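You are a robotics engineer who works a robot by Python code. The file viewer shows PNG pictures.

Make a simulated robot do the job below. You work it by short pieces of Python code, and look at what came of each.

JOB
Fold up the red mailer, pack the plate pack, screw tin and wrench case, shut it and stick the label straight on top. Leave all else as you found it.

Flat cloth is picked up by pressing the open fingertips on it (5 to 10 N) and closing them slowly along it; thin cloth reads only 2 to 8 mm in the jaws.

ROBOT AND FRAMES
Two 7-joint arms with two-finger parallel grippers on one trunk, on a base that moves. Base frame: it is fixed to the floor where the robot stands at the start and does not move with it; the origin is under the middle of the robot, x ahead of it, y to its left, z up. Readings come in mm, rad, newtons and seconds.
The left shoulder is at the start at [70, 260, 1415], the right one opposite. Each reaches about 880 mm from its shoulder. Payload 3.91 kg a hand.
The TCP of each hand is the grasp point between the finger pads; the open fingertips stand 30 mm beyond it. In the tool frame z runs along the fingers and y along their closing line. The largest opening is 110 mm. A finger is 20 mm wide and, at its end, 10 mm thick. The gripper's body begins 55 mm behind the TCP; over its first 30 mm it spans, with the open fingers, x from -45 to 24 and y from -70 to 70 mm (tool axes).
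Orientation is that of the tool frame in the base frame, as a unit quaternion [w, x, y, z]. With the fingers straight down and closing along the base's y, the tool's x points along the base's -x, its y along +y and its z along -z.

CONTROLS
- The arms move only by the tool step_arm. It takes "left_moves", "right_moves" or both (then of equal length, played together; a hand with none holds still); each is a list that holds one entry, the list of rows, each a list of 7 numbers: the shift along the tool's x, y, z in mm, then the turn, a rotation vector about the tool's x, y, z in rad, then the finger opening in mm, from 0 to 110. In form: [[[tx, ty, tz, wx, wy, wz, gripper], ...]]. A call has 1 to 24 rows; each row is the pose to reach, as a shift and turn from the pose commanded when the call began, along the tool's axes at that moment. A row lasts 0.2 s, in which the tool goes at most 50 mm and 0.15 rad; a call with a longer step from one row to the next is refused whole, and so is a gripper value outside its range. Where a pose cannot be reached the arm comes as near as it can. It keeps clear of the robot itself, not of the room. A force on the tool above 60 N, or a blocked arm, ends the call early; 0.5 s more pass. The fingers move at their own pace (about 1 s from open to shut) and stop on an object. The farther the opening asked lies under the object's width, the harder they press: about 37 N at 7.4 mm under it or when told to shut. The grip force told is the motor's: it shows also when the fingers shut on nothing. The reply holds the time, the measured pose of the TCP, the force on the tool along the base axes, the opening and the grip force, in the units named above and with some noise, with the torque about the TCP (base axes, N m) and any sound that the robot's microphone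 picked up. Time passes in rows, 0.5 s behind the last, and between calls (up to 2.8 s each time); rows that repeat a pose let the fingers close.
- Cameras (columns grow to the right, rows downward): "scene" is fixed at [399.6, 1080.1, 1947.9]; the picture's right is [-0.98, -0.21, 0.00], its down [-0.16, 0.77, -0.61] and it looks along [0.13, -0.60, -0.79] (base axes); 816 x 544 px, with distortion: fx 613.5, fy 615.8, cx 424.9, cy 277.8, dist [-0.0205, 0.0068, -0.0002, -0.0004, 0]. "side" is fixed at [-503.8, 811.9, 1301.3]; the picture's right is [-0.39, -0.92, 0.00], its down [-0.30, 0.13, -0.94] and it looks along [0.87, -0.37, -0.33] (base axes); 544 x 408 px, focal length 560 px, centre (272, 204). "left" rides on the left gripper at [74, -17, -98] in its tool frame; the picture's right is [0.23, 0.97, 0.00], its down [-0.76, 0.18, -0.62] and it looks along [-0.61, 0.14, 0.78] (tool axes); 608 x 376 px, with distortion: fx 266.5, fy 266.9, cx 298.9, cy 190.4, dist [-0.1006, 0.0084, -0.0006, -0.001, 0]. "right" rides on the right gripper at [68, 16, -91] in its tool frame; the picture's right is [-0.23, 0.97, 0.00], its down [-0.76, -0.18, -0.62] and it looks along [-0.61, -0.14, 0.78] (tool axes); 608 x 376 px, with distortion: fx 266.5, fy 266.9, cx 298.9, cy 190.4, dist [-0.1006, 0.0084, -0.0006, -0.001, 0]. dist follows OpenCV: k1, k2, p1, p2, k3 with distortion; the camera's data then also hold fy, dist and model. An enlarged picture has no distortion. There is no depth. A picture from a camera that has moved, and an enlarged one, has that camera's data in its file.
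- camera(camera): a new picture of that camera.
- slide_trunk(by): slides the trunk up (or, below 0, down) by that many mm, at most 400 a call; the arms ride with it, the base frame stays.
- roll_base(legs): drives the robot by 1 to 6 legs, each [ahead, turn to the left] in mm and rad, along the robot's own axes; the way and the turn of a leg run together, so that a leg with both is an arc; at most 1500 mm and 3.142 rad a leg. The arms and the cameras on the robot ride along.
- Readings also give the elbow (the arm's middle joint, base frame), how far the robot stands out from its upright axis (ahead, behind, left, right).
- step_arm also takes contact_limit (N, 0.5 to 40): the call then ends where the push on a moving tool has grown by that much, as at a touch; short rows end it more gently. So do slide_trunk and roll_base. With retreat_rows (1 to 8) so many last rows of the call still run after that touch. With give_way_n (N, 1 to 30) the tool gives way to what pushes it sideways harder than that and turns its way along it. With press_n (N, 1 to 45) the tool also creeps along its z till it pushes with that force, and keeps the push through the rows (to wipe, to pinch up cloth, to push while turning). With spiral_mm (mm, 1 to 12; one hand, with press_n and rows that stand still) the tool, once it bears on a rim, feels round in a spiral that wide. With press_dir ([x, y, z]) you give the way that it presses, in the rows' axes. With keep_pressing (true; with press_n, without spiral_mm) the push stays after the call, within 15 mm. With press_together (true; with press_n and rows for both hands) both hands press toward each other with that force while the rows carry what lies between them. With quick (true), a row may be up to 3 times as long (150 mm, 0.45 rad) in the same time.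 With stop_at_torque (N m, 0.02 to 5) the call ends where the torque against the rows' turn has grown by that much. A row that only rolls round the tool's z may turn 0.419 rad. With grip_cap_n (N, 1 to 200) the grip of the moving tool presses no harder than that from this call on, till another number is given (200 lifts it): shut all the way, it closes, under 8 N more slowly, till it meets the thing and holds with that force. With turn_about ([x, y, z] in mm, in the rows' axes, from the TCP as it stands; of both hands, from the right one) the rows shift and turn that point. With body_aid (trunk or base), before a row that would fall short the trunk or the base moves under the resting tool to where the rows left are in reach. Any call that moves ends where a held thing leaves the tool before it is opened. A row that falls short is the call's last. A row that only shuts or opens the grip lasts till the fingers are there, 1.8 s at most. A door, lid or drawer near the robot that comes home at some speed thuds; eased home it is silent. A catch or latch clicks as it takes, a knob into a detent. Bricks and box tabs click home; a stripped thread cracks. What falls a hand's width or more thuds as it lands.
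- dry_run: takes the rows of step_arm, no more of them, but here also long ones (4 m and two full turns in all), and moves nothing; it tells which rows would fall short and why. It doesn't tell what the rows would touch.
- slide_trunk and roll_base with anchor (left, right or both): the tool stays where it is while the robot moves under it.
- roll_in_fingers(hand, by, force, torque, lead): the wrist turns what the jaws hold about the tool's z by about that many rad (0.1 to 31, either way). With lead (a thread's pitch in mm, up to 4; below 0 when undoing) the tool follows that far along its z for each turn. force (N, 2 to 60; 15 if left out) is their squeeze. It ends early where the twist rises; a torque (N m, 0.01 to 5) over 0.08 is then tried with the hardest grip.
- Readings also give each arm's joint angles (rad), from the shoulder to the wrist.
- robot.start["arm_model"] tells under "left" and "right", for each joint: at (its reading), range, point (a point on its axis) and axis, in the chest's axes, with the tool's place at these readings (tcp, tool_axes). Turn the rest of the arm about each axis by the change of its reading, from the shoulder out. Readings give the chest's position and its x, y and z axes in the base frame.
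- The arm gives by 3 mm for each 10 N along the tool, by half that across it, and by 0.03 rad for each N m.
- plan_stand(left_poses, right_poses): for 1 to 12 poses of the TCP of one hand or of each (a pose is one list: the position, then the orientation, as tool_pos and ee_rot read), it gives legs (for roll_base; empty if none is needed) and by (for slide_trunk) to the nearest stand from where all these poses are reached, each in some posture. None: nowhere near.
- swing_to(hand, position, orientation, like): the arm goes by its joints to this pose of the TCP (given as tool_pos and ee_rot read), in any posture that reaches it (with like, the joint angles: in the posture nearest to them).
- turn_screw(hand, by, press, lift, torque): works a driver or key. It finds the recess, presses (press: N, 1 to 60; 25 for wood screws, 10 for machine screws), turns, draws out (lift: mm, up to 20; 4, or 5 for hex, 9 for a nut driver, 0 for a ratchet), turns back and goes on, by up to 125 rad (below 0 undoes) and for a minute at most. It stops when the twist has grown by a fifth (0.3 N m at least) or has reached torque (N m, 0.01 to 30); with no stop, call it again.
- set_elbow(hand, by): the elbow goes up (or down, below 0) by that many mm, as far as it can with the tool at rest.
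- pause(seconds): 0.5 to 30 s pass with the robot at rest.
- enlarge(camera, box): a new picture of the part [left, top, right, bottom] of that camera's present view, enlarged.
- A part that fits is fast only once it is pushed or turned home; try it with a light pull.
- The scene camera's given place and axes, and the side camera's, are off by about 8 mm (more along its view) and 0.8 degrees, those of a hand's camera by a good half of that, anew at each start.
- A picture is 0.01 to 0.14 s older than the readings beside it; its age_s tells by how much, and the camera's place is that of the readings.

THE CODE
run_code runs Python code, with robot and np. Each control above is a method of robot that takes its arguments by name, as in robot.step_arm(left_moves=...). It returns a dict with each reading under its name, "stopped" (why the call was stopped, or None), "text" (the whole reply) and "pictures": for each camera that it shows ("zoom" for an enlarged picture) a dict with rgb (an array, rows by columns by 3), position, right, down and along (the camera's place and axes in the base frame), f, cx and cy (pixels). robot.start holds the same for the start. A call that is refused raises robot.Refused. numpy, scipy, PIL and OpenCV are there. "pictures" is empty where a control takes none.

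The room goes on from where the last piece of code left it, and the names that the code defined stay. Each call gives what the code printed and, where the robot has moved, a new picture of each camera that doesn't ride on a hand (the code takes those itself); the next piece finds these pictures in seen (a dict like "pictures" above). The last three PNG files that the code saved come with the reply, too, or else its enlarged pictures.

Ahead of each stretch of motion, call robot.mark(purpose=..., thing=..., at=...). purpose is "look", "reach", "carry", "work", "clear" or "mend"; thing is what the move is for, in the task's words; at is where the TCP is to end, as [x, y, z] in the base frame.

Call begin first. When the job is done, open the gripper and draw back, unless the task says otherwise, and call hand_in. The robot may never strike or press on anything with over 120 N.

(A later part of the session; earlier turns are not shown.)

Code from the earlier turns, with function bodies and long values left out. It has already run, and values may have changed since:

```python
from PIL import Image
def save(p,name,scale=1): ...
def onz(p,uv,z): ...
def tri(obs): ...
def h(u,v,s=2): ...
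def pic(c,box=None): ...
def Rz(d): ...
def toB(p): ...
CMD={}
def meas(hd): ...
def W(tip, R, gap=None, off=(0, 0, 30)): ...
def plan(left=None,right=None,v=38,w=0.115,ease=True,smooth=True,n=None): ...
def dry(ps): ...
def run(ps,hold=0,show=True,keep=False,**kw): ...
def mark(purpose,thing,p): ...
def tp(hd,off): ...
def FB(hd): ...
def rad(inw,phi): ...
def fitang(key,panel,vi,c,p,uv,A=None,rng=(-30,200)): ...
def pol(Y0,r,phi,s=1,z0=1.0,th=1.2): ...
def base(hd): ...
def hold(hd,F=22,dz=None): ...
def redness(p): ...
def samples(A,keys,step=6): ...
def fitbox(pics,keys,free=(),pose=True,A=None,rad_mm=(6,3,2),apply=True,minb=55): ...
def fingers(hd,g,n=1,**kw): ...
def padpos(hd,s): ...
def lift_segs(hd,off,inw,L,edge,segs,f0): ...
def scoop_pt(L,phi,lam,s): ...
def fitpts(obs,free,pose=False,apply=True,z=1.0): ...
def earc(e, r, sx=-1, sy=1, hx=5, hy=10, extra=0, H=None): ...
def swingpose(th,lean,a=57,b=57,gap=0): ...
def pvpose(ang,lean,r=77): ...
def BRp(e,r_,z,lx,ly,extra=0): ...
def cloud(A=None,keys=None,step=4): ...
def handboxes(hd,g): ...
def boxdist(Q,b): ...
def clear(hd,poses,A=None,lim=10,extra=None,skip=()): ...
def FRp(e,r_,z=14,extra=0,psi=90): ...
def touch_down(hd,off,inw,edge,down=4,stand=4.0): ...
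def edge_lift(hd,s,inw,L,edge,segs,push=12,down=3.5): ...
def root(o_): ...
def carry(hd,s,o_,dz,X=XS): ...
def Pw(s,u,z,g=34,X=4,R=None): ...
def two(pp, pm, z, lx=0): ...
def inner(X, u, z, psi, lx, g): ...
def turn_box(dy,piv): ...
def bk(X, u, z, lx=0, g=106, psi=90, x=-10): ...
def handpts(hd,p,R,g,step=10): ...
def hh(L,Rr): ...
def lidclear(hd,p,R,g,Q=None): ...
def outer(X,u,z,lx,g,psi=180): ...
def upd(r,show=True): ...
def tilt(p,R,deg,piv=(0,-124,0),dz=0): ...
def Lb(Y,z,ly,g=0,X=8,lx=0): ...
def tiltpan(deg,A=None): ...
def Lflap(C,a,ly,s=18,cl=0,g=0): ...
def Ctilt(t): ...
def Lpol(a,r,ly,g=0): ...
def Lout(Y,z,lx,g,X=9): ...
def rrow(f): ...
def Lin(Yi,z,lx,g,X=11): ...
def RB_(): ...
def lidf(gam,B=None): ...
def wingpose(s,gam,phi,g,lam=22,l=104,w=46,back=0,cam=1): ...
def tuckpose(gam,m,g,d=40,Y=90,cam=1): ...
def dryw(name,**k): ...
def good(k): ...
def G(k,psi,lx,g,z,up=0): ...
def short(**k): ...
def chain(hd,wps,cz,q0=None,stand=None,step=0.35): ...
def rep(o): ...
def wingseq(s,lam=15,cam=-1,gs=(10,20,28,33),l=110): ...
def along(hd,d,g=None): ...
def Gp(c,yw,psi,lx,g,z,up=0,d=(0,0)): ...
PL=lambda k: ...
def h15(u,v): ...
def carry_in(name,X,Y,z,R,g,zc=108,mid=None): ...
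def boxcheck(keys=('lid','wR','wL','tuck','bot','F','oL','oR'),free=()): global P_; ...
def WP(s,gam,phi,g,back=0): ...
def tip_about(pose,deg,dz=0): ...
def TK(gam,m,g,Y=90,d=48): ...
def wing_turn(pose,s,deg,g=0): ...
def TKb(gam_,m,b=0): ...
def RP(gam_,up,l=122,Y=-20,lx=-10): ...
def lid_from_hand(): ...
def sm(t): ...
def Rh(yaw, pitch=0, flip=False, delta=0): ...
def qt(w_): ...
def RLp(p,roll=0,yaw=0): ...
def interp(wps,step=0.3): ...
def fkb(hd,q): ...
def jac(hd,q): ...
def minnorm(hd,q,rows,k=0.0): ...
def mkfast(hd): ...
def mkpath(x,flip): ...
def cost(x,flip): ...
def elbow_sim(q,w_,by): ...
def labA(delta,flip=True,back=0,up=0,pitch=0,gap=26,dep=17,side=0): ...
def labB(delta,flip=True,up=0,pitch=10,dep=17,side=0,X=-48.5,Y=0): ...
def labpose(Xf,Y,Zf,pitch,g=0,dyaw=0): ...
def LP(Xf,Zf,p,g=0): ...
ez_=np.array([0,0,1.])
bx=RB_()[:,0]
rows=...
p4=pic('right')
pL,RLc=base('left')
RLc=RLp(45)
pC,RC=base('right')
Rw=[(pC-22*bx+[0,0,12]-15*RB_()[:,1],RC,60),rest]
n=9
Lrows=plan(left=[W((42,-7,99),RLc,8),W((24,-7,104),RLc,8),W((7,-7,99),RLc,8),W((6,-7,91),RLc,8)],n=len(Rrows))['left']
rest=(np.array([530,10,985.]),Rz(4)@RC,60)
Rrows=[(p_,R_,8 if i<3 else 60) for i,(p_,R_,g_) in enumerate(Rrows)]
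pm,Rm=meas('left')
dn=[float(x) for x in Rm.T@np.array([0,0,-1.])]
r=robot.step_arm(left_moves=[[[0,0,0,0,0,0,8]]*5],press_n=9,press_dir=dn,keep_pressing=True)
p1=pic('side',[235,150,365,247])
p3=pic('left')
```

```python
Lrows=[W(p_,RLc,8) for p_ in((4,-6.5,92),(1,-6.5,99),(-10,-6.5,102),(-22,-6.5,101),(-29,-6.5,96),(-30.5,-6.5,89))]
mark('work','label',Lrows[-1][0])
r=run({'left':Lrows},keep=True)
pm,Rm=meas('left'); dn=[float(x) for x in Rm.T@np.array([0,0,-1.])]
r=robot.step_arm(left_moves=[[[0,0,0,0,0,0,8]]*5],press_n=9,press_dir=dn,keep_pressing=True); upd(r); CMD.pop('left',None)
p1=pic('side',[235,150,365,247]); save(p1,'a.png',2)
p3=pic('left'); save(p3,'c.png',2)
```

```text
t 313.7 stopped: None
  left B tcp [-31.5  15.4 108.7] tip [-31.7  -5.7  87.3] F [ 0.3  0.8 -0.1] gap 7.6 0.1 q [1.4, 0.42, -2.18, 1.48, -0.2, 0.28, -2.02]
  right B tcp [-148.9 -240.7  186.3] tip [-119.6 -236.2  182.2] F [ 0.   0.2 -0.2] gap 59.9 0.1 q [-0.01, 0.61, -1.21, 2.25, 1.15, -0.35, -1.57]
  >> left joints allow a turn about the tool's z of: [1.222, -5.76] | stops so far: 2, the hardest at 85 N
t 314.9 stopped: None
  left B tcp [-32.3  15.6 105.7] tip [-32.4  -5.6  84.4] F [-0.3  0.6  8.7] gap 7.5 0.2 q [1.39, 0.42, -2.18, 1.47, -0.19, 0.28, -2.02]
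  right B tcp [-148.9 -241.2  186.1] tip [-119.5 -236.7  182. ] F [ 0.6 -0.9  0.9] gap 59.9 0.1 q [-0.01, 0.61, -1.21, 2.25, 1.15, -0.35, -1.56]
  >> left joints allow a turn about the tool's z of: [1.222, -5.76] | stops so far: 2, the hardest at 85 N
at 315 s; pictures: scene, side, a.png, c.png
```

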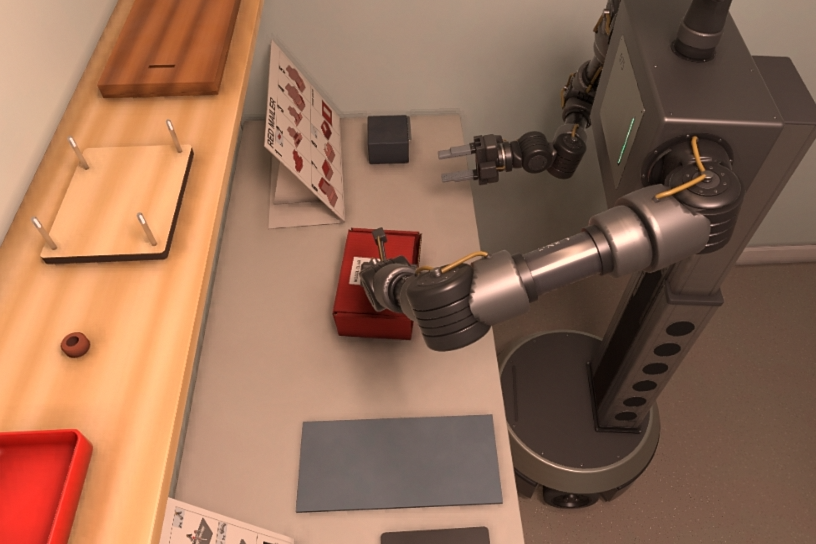

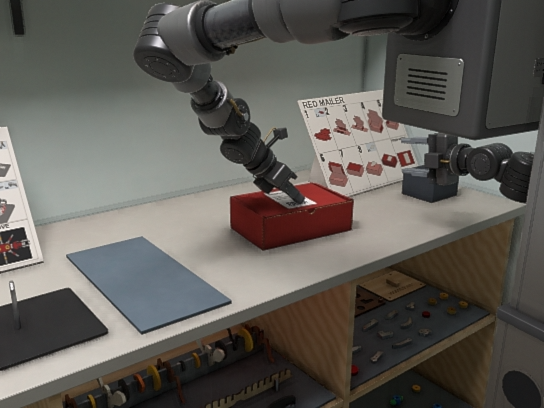

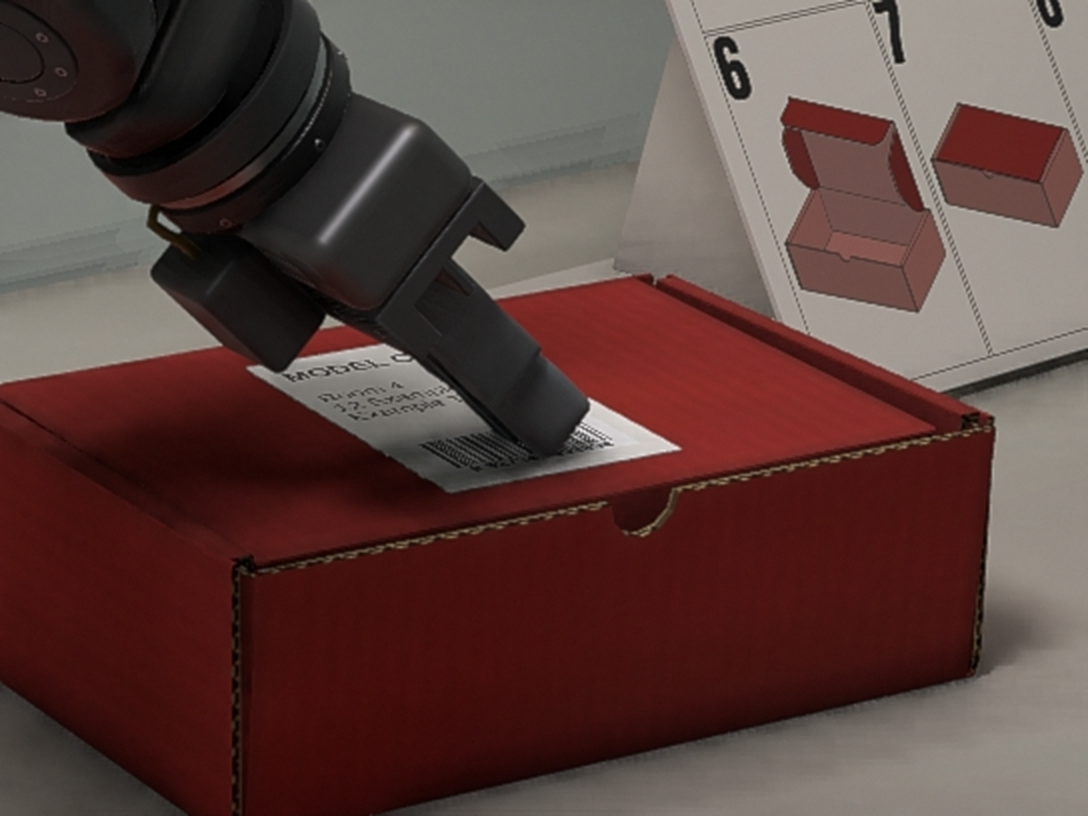

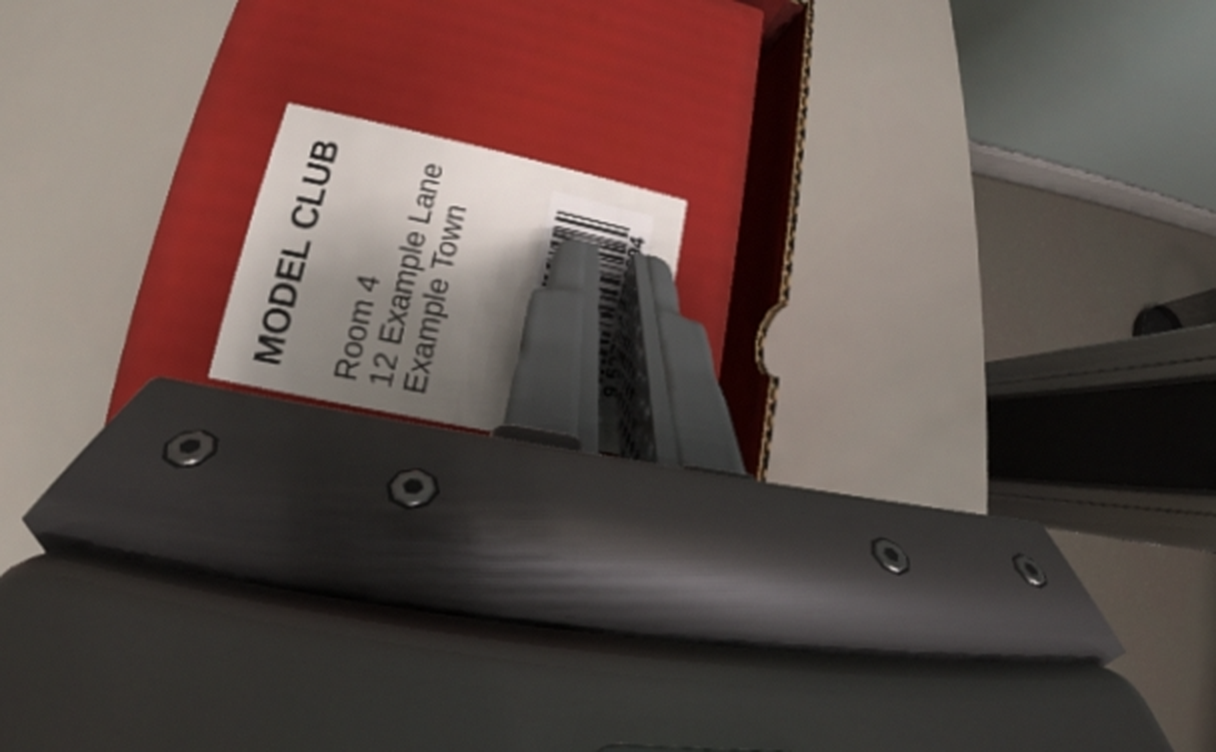

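```python
endL=W((-70,235,185),RLp(32),60)
ps=plan(left=[W((-33,0,112),RLc,8),W((-45,70,160),RLp(42),60),endL],v=32)
rows=[(p_,R_,8 if i<2 else 60) for i,(p_,R_,g_) in enumerate(ps['left'])]
print([np.round(toB(w_[0]+30*w_[1][:,2])).tolist() for w_ in rows[:4]],short(left=rows))
mark('clear','label',endL[0])
r=run({'left':rows},keep=True)
p1=pic('side',[222,160,362,265]); save(p1,'a.png',2)
p2=pic('scene',[305,215,465,345]); save(p2,'b.png',1.5)
p3=pic('left'); save(p3,'c.png',2)
```

```text
[[-33.0, -2.0, 105.0], [-35.0, 11.0, 127.0], [-40.0, 41.0, 149.0], [-46.0, 77.0, 162.0]] ok
t 317.2 stopped: None
  left B tcp [-69.7 263.6 198.6] tip [-69.7 238.2 182.6] F [ 0.1  0.9 -1. ] gap 60.2 0.1 q [1.53, 1.02, -2.18, 1.57, -0.26, 0.8, -2.32]
  right B tcp [-147.7 -240.4  186.7] tip [-118.3 -235.9  182.6] F [ 0.5 -0.9 -0.7] gap 59.9 0.0 q [-0.01, 0.61, -1.21, 2.25, 1.15, -0.35, -1.57]
  >> left joints allow a turn about the tool's z of: [0.873, -5.76] | stops so far: 2, the hardest at 85 N
at 317 s; pictures: scene, side, a.png, b.png, c.png
```

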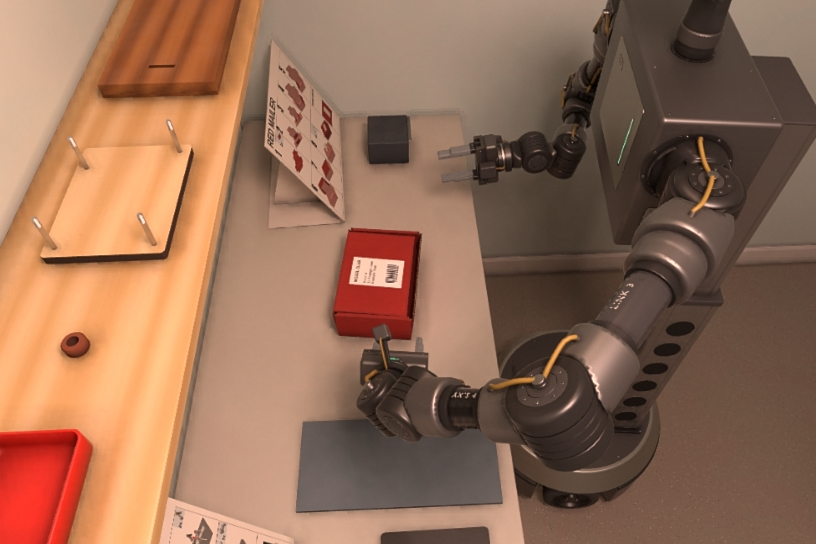

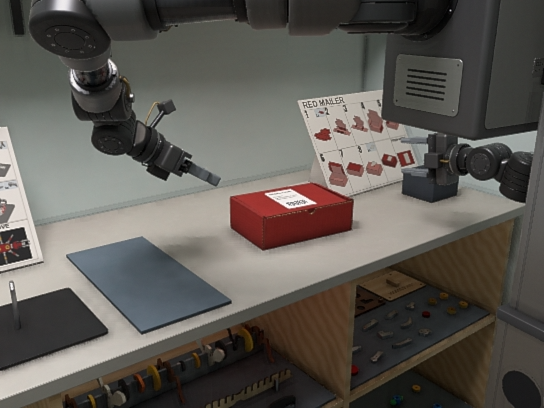

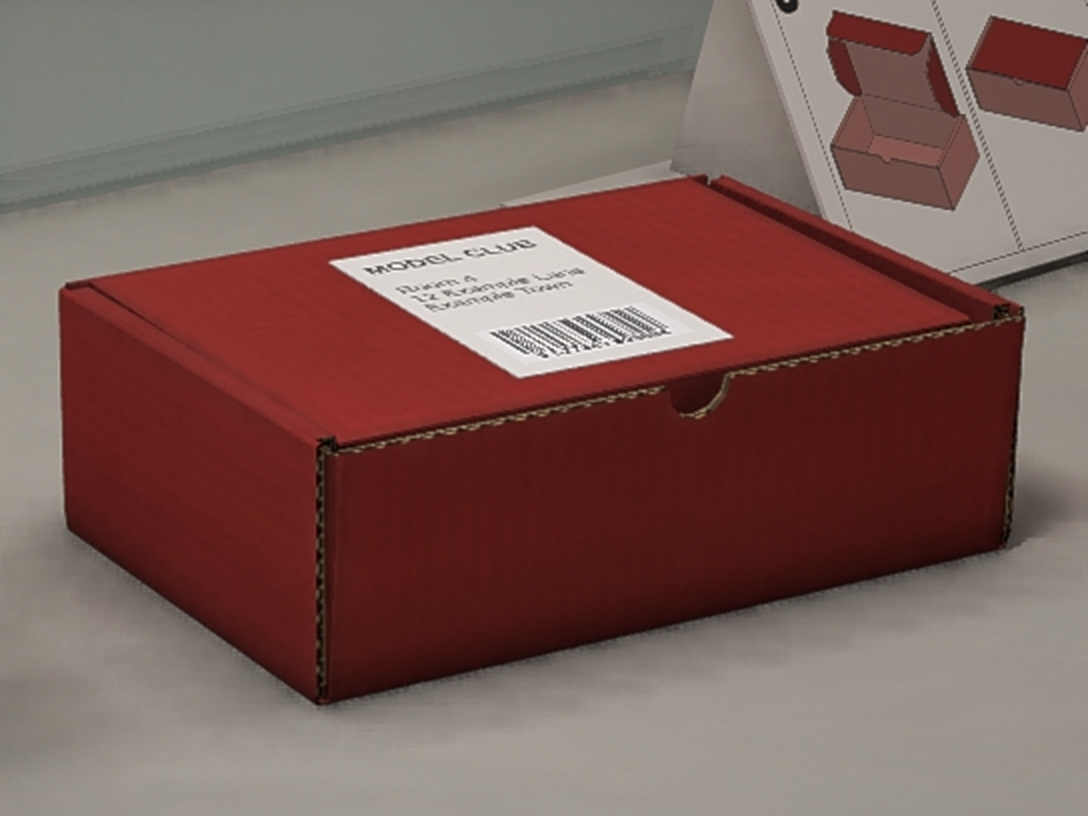

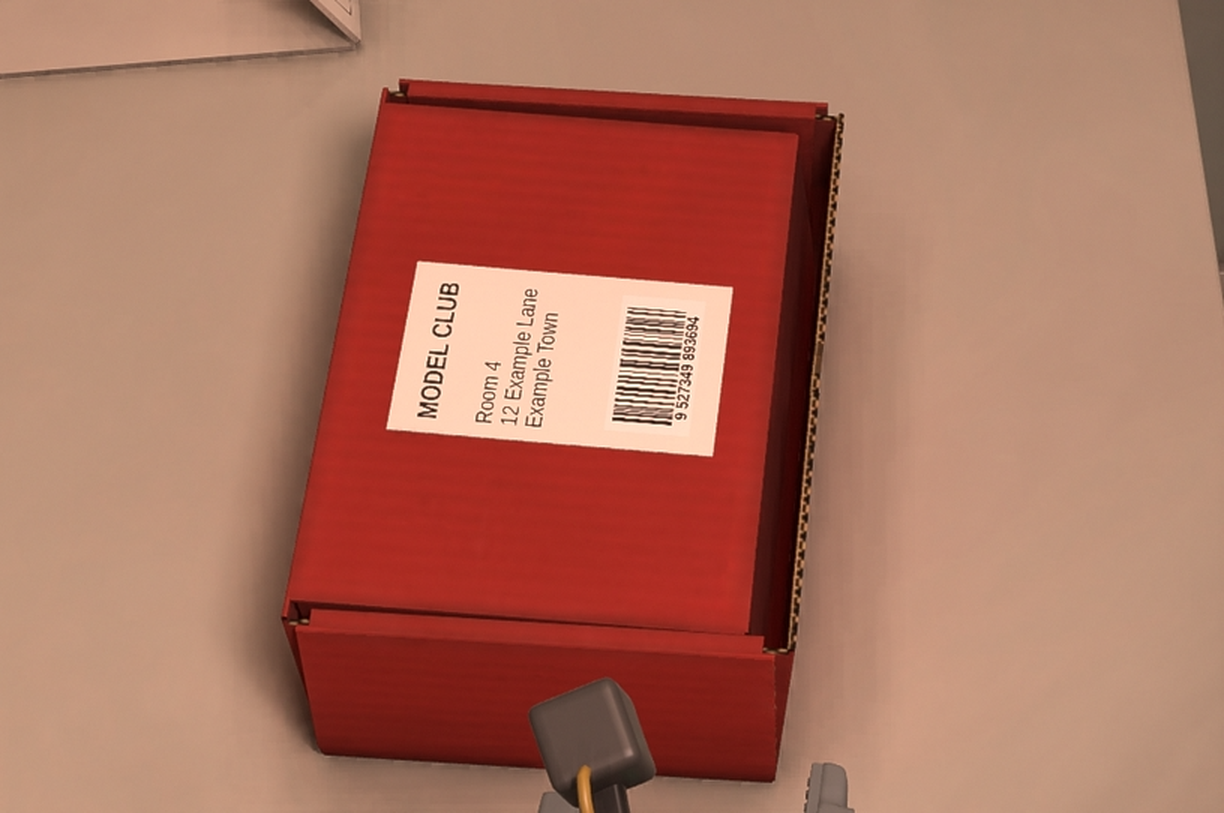

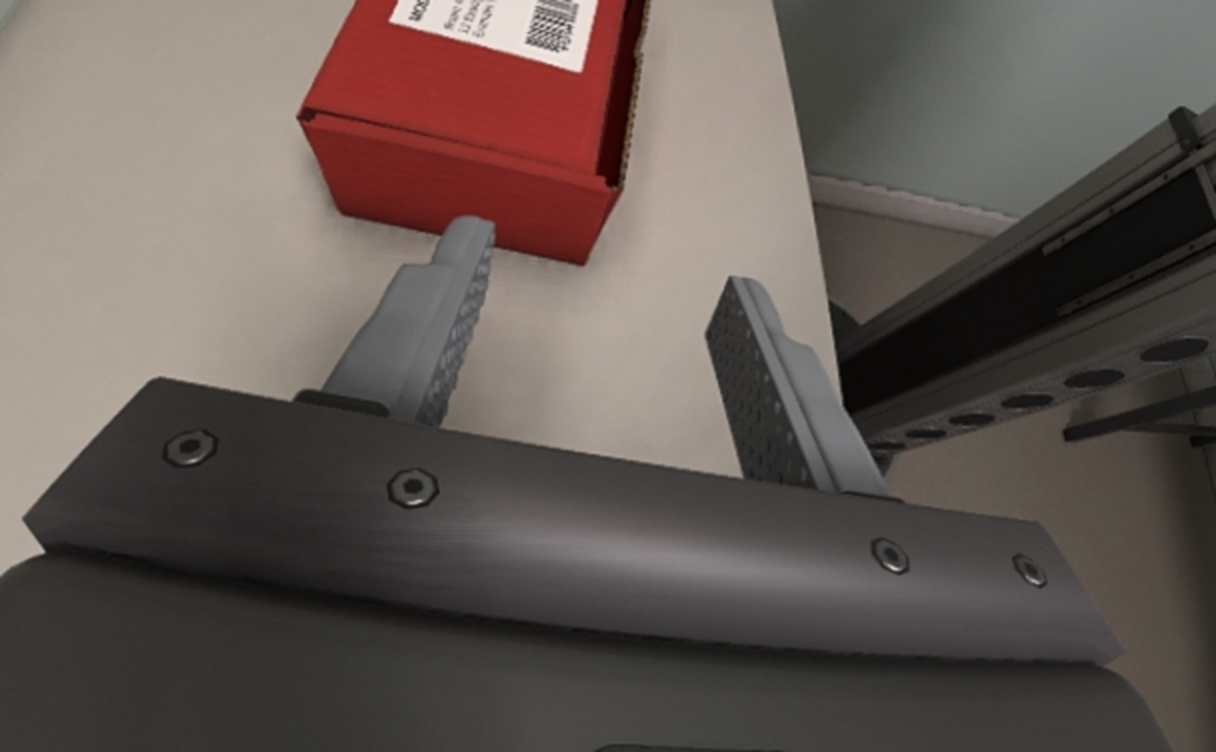

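```python
C={}
for k,(a,b) in {'bL':((329,262),(387,429)),'bR':((535,226),(417,261.5)),'fL':((518,377),(712.5,457)),'fR':((733,337),(732.5,287))}.items():
    X,e=tri([(p1,h(*a)),(p2,h15(*b))]); C[k]=toB(X); print(k,C[k].round(1),np.round(e,2))
zb=(C['bL'][2]+C['bR'][2])/2+0.6+800.4; zf=(C['fL'][2]+C['fR'][2])/2-0.5+800.4
Ld={k:toB(np.ravel(onz(p2,h15(*uv),z_))) for k,uv,z_ in(('bL',(288,600),zb),('bR',(381,103),zb),('fL',(750,634),zf),('fR',(798,132),zf))}
def yaw4(D):
    a=(D['bL']+D['bR']-D['fL']-D['fR']); b=(D['bL']+D['fL']-D['bR']-D['fR'])
    return np.degrees(np.arctan2(a[1],a[0])).round(2),np.degrees(np.arctan2(-b[0],b[1])).round(2),(sum(D.values())/4).round(1)
print('label',yaw4(C),'lid',yaw4(Ld))
ims=[]
for c in('scene','side'):
    a=robot.start['pictures'][c]['rgb']; b=pic(c)['rgb']; Image.fromarray(np.concatenate([a,b],0)).save('cmp_%s.png'%c)
```

```text
bL [62.9 37.  79.1] [0.3 0.3]
bR [ 62.4 -39.1  79.1] [0. 0.]
fL [-51.1  38.8  75.9] [0. 0.]
fR [-51.7 -37.6  75.7] [0.2 0.2]
label (np.float64(-0.82), np.float64(-0.43), array([ 5.6, -0.2, 77.4])) lid (np.float64(-0.02), np.float64(-0.05), array([ 8. , -1.3, 77.5]))
at 317 s; pictures: cmp_scene.png, cmp_side.png
```

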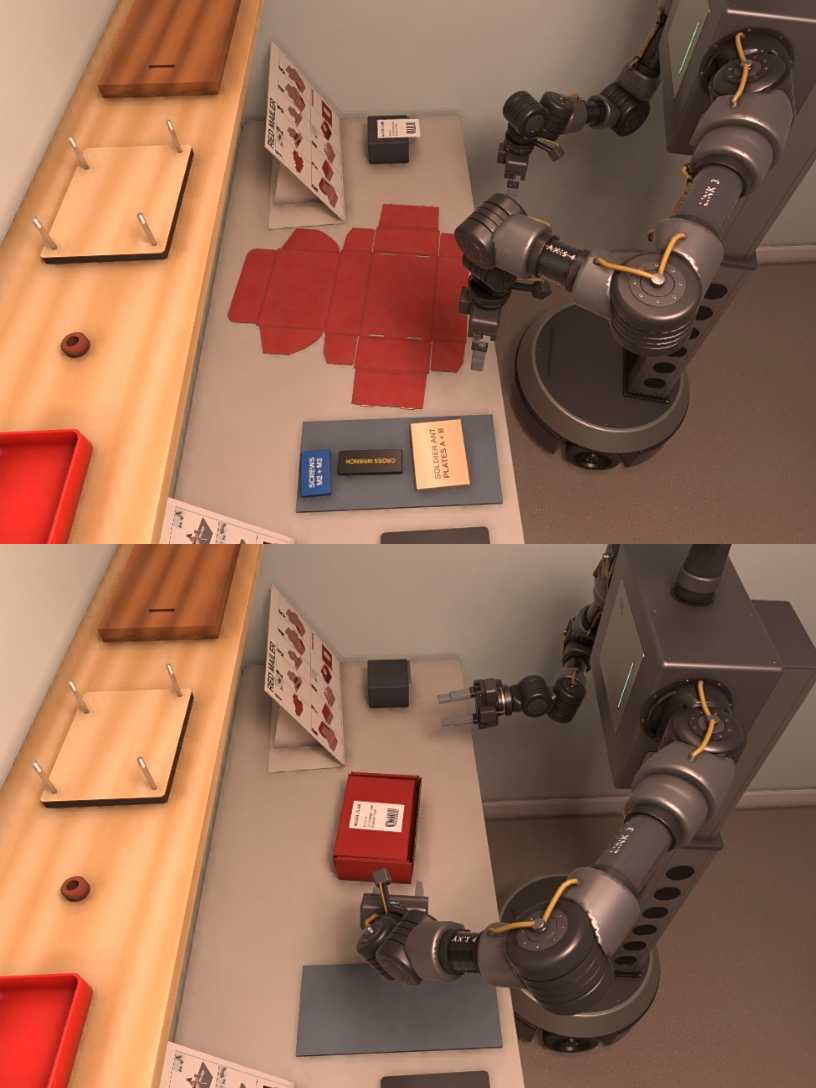

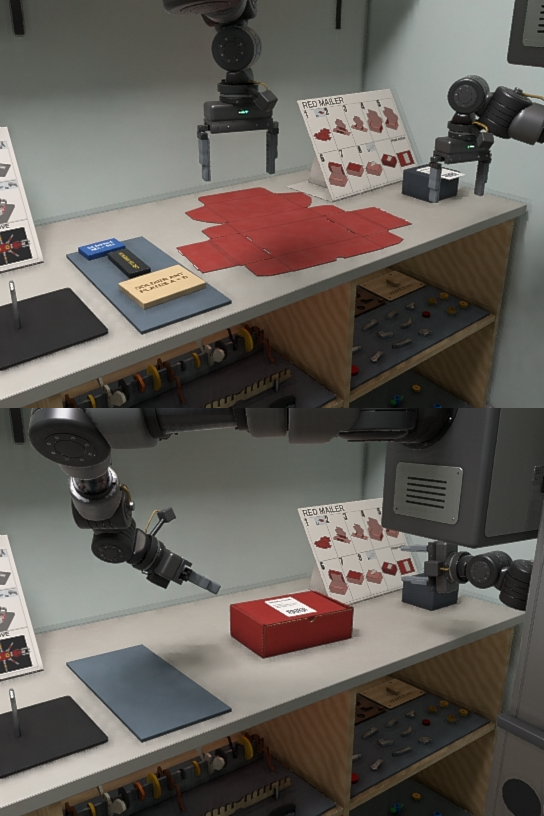

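Request:
hand_in()

```text
Handed in.
```

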